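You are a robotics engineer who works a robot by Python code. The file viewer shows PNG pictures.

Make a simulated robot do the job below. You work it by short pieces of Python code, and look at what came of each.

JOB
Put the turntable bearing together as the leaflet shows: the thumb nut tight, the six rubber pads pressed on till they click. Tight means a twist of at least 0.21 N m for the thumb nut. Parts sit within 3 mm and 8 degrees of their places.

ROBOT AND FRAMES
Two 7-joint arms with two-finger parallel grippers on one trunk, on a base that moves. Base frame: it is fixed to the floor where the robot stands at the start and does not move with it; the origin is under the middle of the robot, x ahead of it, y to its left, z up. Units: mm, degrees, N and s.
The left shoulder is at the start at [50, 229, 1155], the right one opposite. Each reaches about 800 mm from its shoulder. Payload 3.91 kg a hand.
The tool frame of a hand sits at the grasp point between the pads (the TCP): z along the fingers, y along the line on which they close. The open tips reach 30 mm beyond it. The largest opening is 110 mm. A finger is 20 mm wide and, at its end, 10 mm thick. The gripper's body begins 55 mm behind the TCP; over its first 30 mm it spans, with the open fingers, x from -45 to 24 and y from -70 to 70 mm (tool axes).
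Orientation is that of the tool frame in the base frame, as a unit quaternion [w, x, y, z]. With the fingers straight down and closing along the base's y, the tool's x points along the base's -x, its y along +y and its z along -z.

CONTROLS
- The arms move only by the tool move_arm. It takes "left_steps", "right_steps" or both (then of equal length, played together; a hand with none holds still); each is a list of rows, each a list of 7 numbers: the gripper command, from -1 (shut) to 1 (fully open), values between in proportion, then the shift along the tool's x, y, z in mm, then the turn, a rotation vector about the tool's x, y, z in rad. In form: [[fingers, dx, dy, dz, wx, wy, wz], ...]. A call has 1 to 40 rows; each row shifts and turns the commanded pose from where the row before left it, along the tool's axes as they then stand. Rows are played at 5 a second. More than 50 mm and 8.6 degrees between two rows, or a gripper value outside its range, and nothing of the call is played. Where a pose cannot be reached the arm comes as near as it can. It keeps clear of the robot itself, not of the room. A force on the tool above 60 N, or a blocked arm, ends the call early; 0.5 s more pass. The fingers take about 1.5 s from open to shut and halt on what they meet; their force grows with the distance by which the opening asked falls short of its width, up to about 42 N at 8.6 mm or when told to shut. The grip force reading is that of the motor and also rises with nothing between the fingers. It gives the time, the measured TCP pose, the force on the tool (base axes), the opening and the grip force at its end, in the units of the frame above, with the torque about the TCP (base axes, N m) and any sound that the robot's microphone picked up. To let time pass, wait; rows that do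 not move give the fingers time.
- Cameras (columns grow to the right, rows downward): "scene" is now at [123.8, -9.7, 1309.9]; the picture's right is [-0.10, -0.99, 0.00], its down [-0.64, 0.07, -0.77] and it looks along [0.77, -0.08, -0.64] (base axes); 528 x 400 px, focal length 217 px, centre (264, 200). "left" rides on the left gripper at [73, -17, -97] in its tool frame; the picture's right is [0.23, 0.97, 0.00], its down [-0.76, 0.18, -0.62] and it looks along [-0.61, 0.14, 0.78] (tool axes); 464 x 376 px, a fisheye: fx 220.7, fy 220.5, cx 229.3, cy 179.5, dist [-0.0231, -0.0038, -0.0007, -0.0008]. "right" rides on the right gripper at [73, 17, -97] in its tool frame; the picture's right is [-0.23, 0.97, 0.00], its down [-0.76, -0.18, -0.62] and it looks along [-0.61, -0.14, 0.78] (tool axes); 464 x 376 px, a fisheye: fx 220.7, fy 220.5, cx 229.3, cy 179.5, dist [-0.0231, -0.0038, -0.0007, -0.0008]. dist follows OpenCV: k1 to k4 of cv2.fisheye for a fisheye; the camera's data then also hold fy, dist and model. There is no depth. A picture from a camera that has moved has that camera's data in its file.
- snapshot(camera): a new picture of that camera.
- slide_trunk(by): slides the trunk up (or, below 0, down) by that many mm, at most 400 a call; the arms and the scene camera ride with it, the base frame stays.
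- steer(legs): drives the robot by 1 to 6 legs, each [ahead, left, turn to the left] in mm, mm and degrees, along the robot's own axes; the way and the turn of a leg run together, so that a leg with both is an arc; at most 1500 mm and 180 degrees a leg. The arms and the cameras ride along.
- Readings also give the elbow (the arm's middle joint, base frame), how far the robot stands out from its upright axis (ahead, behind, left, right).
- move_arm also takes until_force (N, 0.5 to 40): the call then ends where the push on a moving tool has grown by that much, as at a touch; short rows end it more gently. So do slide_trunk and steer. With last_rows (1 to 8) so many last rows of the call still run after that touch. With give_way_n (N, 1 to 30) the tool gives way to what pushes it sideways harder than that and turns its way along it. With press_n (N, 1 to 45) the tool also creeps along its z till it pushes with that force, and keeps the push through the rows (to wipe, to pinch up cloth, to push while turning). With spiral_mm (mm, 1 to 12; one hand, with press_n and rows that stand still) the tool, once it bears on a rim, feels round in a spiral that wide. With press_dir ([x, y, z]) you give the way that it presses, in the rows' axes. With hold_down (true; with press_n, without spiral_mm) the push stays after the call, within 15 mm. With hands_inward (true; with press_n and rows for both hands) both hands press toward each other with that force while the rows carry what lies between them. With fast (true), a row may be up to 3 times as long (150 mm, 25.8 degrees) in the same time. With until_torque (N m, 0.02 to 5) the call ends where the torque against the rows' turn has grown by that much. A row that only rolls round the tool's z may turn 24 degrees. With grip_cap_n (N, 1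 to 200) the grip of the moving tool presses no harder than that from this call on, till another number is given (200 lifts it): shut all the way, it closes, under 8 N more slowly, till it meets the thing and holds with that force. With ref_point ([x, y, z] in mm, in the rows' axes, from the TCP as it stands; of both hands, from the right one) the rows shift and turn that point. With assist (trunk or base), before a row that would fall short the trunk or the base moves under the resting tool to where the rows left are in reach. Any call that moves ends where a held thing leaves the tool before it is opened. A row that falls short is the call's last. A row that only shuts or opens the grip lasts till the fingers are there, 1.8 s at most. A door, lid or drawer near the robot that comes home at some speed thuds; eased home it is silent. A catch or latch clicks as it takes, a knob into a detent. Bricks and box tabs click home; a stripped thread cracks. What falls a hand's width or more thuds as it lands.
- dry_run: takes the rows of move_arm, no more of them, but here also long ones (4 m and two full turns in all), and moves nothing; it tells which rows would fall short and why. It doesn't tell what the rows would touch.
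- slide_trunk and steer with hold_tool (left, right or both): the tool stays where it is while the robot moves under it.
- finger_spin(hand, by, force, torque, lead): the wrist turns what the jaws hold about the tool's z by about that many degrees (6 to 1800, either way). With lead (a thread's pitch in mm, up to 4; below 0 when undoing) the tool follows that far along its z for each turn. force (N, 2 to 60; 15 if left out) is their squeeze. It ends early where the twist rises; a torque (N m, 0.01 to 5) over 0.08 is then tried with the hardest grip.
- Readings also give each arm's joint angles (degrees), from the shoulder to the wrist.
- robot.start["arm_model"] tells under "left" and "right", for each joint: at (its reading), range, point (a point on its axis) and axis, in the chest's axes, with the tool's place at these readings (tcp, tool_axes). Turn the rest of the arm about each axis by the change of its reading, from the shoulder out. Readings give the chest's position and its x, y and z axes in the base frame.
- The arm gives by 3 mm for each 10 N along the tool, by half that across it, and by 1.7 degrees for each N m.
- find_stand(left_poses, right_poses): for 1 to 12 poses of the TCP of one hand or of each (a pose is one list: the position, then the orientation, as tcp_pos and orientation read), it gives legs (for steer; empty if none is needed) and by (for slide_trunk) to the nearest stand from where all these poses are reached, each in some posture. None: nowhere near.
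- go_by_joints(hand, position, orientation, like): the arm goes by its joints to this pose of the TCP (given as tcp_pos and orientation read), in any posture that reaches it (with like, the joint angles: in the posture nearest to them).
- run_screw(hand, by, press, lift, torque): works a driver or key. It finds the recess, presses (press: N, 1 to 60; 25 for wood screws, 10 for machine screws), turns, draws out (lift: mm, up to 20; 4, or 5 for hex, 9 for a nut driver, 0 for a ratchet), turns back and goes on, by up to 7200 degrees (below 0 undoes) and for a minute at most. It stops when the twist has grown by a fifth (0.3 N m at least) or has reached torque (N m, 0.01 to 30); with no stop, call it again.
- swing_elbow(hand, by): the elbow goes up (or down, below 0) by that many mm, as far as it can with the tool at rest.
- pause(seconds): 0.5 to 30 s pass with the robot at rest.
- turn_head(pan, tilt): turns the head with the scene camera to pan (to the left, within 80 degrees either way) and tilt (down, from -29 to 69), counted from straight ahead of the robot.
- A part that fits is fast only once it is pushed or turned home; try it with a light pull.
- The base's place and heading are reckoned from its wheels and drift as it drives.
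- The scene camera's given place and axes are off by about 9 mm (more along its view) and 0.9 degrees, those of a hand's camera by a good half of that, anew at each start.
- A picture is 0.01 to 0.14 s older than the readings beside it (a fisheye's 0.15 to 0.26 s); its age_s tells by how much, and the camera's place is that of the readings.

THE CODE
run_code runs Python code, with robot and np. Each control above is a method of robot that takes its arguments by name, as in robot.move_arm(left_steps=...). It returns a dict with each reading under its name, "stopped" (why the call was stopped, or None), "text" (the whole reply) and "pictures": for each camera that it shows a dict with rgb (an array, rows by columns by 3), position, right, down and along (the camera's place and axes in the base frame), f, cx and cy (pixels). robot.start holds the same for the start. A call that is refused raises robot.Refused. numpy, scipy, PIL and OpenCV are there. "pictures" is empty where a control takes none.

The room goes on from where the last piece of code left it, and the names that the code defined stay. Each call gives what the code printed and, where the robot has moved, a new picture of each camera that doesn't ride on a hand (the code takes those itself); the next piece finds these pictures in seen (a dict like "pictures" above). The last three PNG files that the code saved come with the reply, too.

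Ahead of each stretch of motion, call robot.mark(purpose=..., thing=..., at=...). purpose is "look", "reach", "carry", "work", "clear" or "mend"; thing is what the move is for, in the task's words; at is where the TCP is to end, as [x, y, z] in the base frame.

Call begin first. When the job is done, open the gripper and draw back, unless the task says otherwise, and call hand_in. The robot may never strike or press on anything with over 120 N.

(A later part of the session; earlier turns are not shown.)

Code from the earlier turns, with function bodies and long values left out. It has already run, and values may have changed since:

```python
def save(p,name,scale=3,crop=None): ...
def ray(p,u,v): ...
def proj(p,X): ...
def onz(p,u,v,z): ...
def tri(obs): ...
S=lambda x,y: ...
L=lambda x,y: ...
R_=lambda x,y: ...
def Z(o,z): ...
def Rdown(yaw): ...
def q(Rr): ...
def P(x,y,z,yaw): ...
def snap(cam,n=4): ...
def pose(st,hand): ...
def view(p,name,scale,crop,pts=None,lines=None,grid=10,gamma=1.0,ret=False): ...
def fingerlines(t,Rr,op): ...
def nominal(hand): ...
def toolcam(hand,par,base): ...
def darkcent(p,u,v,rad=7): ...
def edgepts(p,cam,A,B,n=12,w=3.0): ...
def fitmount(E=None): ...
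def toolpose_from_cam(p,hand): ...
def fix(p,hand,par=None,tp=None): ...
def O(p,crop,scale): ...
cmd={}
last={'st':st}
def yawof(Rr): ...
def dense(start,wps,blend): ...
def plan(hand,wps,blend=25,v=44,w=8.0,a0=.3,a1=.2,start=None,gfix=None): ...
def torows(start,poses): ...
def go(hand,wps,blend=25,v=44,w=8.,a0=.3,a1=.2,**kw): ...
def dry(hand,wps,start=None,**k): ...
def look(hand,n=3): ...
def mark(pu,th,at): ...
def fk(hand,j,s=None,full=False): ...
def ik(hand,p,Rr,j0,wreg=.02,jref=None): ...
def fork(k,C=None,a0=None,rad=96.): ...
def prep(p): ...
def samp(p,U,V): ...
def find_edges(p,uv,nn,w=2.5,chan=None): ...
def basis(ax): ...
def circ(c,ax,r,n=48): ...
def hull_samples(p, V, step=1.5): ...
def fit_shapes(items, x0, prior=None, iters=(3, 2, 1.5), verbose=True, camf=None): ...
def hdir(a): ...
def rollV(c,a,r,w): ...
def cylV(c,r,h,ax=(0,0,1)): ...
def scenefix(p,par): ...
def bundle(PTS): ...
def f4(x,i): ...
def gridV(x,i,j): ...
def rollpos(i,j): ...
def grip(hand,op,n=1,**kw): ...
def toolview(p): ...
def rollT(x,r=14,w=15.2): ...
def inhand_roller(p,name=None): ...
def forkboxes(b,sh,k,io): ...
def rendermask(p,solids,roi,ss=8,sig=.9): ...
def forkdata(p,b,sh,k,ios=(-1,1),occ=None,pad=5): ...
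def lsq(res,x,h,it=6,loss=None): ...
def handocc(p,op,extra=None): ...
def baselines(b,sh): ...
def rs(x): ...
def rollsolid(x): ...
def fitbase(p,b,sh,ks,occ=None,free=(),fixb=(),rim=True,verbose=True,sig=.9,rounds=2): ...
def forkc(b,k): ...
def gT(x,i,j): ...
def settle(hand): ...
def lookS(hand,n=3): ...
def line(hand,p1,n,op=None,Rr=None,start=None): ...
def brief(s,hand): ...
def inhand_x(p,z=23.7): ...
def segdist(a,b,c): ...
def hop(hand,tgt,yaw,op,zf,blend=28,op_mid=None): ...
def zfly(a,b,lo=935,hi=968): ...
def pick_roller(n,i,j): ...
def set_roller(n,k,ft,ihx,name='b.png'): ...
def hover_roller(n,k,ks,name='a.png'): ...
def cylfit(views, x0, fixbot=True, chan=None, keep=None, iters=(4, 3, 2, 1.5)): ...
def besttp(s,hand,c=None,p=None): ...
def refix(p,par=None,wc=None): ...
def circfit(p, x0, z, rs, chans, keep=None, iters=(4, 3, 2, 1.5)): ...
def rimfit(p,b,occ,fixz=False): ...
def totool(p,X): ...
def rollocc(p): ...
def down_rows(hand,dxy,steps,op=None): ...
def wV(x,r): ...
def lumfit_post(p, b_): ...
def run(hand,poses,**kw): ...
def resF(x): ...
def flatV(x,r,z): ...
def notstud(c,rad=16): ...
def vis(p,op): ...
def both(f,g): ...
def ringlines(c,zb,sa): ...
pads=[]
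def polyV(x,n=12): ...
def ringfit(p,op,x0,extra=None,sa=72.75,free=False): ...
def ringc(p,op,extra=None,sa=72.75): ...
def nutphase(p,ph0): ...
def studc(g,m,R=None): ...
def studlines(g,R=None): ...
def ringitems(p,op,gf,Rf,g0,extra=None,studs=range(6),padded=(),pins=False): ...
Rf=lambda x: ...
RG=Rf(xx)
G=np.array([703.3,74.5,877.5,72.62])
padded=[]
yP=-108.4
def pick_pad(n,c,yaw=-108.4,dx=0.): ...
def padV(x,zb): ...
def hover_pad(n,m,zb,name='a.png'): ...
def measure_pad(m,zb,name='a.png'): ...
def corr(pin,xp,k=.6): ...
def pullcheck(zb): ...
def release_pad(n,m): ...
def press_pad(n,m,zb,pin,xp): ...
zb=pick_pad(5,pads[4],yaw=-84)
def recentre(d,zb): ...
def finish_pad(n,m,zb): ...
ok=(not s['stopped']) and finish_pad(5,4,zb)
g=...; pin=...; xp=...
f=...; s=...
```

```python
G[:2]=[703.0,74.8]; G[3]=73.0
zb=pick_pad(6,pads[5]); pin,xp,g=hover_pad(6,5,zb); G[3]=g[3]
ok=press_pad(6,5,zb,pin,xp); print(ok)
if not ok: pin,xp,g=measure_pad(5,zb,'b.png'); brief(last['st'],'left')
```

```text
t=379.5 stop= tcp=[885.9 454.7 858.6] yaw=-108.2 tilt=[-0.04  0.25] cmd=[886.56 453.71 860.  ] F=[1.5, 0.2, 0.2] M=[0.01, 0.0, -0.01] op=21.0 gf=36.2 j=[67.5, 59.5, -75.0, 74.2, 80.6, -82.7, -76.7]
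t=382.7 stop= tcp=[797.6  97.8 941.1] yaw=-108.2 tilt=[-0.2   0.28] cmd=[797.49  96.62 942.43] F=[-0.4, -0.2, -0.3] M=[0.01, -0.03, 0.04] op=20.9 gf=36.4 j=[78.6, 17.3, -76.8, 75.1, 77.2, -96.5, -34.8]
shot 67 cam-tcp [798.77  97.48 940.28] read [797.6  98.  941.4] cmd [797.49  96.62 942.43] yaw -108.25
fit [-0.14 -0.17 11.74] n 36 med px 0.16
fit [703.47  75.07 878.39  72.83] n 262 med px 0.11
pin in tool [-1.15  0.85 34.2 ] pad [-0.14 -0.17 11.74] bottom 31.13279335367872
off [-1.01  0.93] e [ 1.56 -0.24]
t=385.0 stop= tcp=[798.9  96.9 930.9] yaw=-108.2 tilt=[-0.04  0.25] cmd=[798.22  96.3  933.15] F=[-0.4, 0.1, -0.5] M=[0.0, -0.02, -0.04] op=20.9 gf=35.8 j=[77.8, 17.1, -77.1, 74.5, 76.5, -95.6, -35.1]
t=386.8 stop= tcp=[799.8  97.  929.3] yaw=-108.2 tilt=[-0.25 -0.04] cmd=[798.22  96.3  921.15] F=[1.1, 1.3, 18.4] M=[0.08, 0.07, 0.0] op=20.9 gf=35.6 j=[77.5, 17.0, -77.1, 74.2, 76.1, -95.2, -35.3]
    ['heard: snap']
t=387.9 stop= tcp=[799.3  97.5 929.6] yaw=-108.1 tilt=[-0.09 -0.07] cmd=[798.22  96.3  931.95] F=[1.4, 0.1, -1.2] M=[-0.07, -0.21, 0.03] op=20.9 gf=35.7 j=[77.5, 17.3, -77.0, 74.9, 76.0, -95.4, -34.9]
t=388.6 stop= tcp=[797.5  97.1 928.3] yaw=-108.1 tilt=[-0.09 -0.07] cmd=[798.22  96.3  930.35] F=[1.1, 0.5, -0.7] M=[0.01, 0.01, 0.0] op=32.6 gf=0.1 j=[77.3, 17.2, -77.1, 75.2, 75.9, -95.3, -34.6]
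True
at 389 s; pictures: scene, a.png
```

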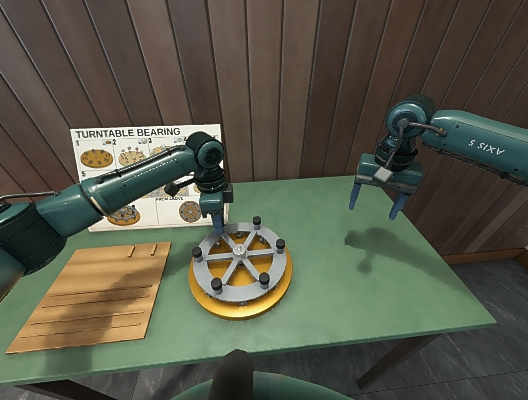

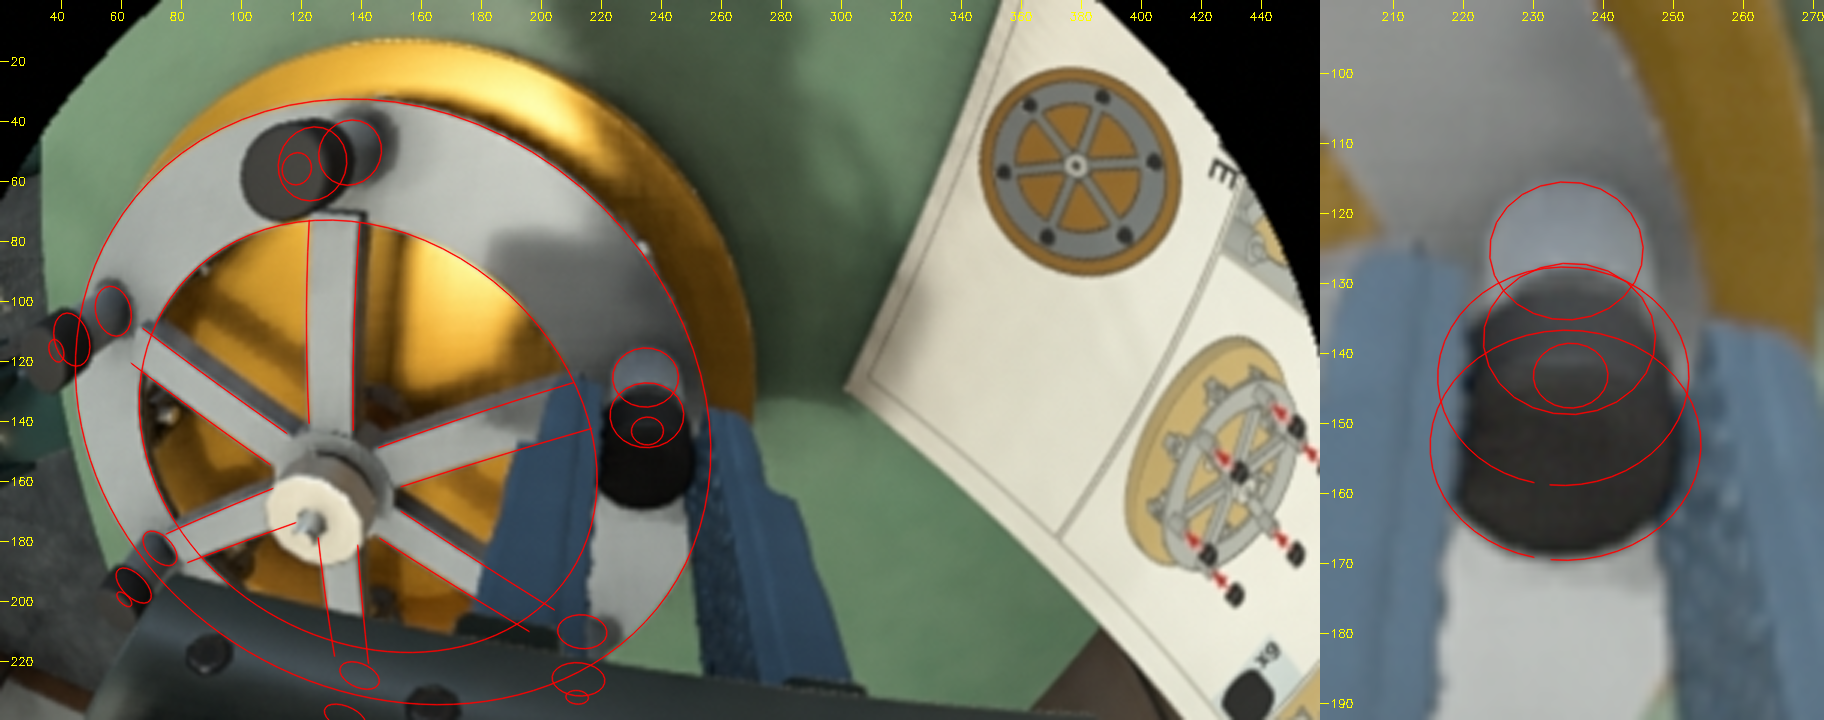

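```python
LE=refix(look('left'))
end=np.array([715,215,1030.])
mark('clear','turntable bearing',end)
c=cmd['left']
run('left',plan('left',[(np.r_[c[0][:2],985],c[1],40),(end,yP,110)],blend=30))
LF=lookS('left'); SF=snap('scene'); RF=refix(look('right'))
g=G.copy()
for w in ((4,3),(2,1.5)): g=fit_shapes(ringitems(LF,110,lambda x:x,lambda x:RG,g,None,padded=padded),g,iters=w)
for m in range(6):
    c_=studc(g,m); 
    fit_shapes([(LF,lambda x:cylV(c_+[0,0,RG['zb']+12.5+x[0]],10.8,12.5),(.6,.6,.6),vis(LF,110))],[0.],iters=(2,1.5))
view(LF,'a.png',7,(130,80,300,230),gamma=.9); view(SF,'b.png',9,(180,205,305,330)); view(LE,'c.png',6,(170,90,320,210),gamma=.7)
```

```text
shot 68 cam-tcp [799.36  97.06 927.61] read [797.5  97.1 928.3] cmd [798.22  96.3  930.35] yaw -108.21
t=390.7 stop= tcp=[ 715.7  215.1 1029. ] yaw=-108.0 tilt=[0.28 0.2 ] cmd=[ 715.  215. 1030.] F=[0.5, -0.2, 0.2] M=[-0.01, -0.02, 0.0] op=109.7 gf=0.0 j=[88.5, 41.4, -75.5, 110.7, 93.9, -103.2, -20.8]
shot 69 cam-tcp [ 715.85  216.51 1028.92] read [ 715.9  214.8 1028.9] cmd [ 715.  215. 1030.] yaw -107.97
shot 70 cam-tcp [ 624.47 -230.1   999.2 ] read [ 625.  -229.3  998.9] cmd [ 625. -230. 1000.] yaw -47.21
fit [702.06  76.71 878.24  72.6 ] n 185 med px 0.14
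fit [702.06  76.71 878.25  72.6 ] n 194 med px 0.12
fit [0.69] n 46 med px 0.21
fit [0.28] n 42 med px 0.21
numpy/_core/fromnumeric.py:3860: RuntimeWarning: Mean of empty slice.
  return _methods._mean(a, axis=axis, dtype=dtype,
numpy/_core/_methods.py:144: RuntimeWarning: invalid value encountered in scalar divide
  ret = ret.dtype.type(ret / rcount)
fit [0.] n 0 med px nan
fit [0.] n 0 med px nan
fit [0.] n 0 med px nan
fit [0.91] n 19 med px 0.20
at 391 s; pictures: scene, a.png, b.png, c.png
```

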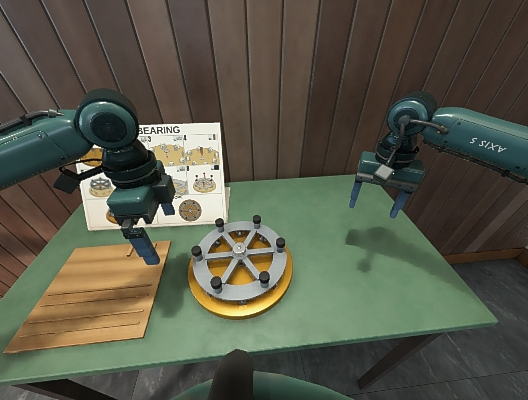

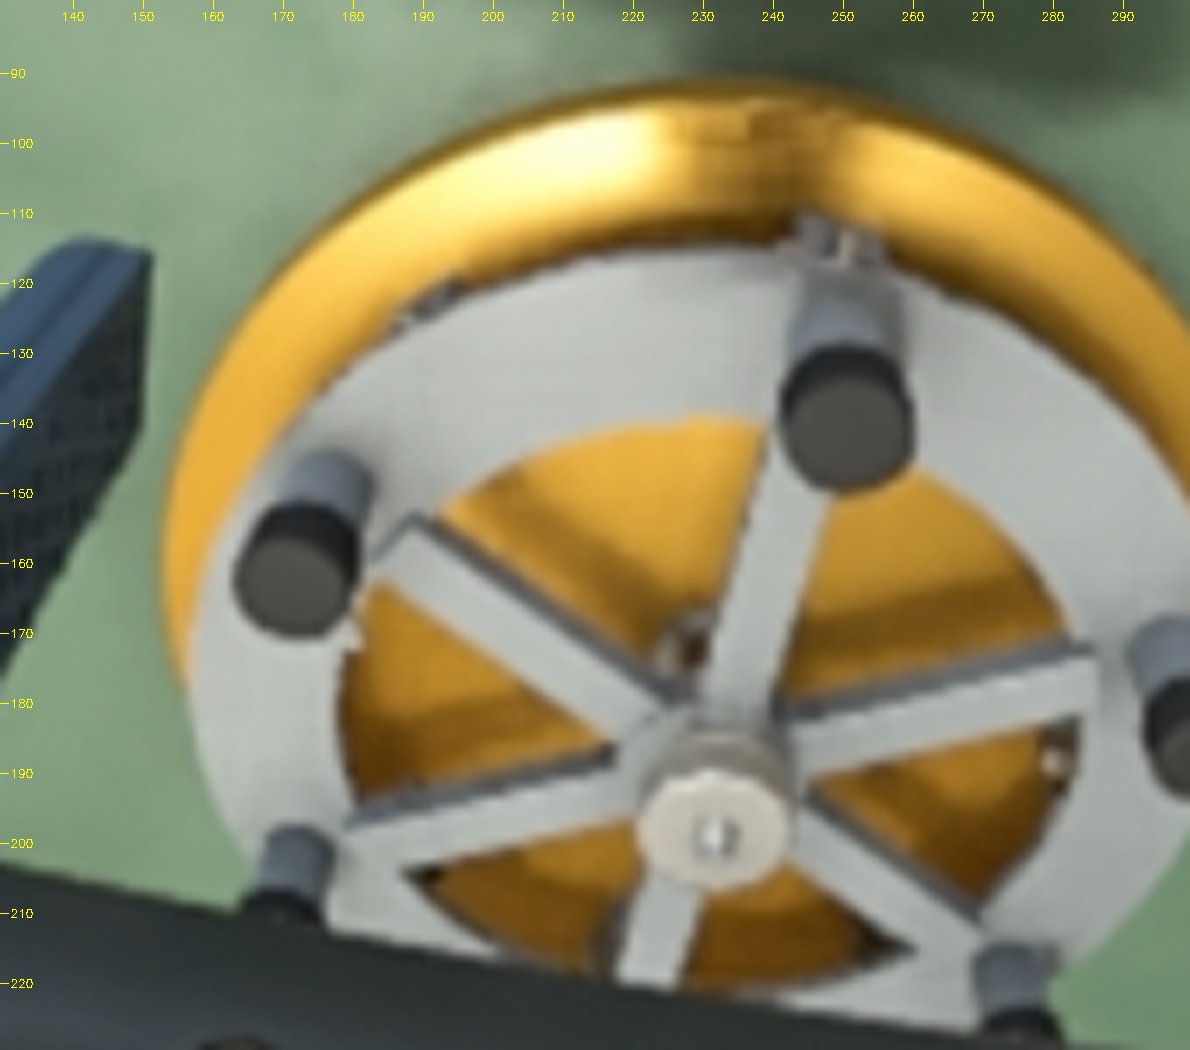

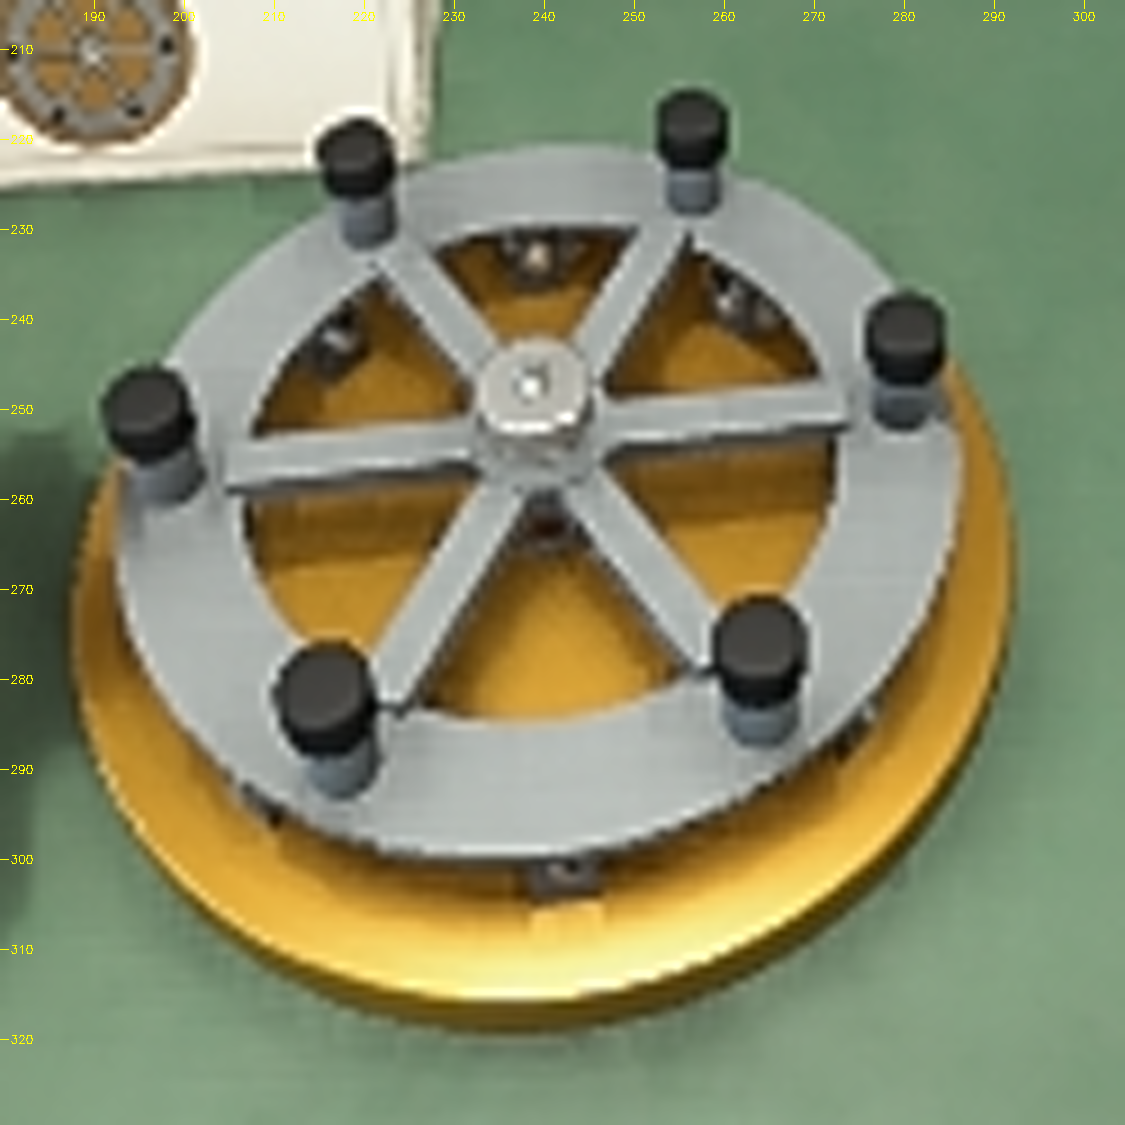

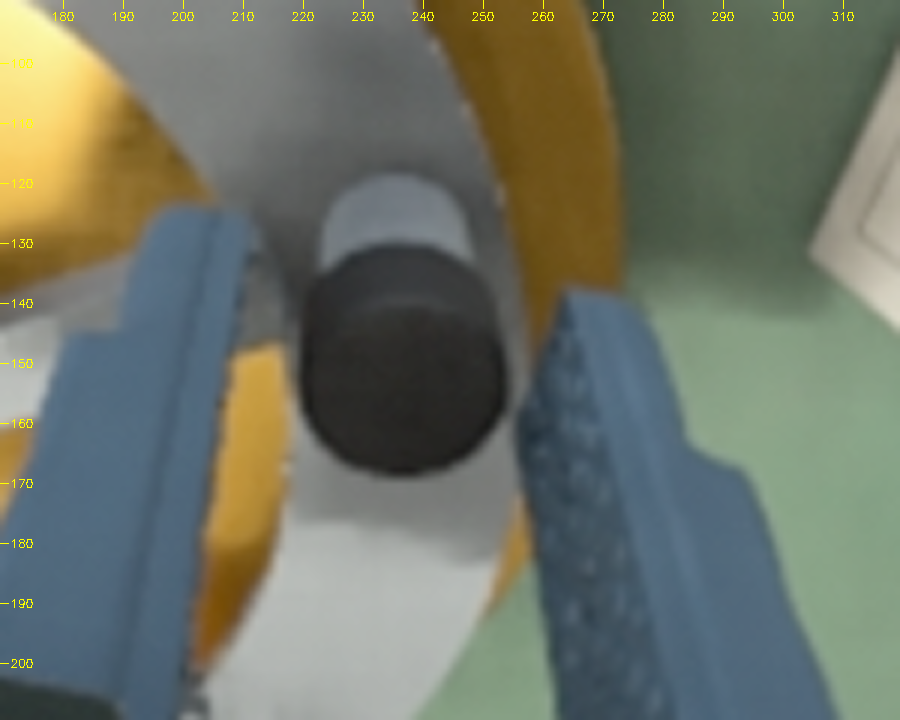

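Request:
hand_in()

```text
Handed in.
```

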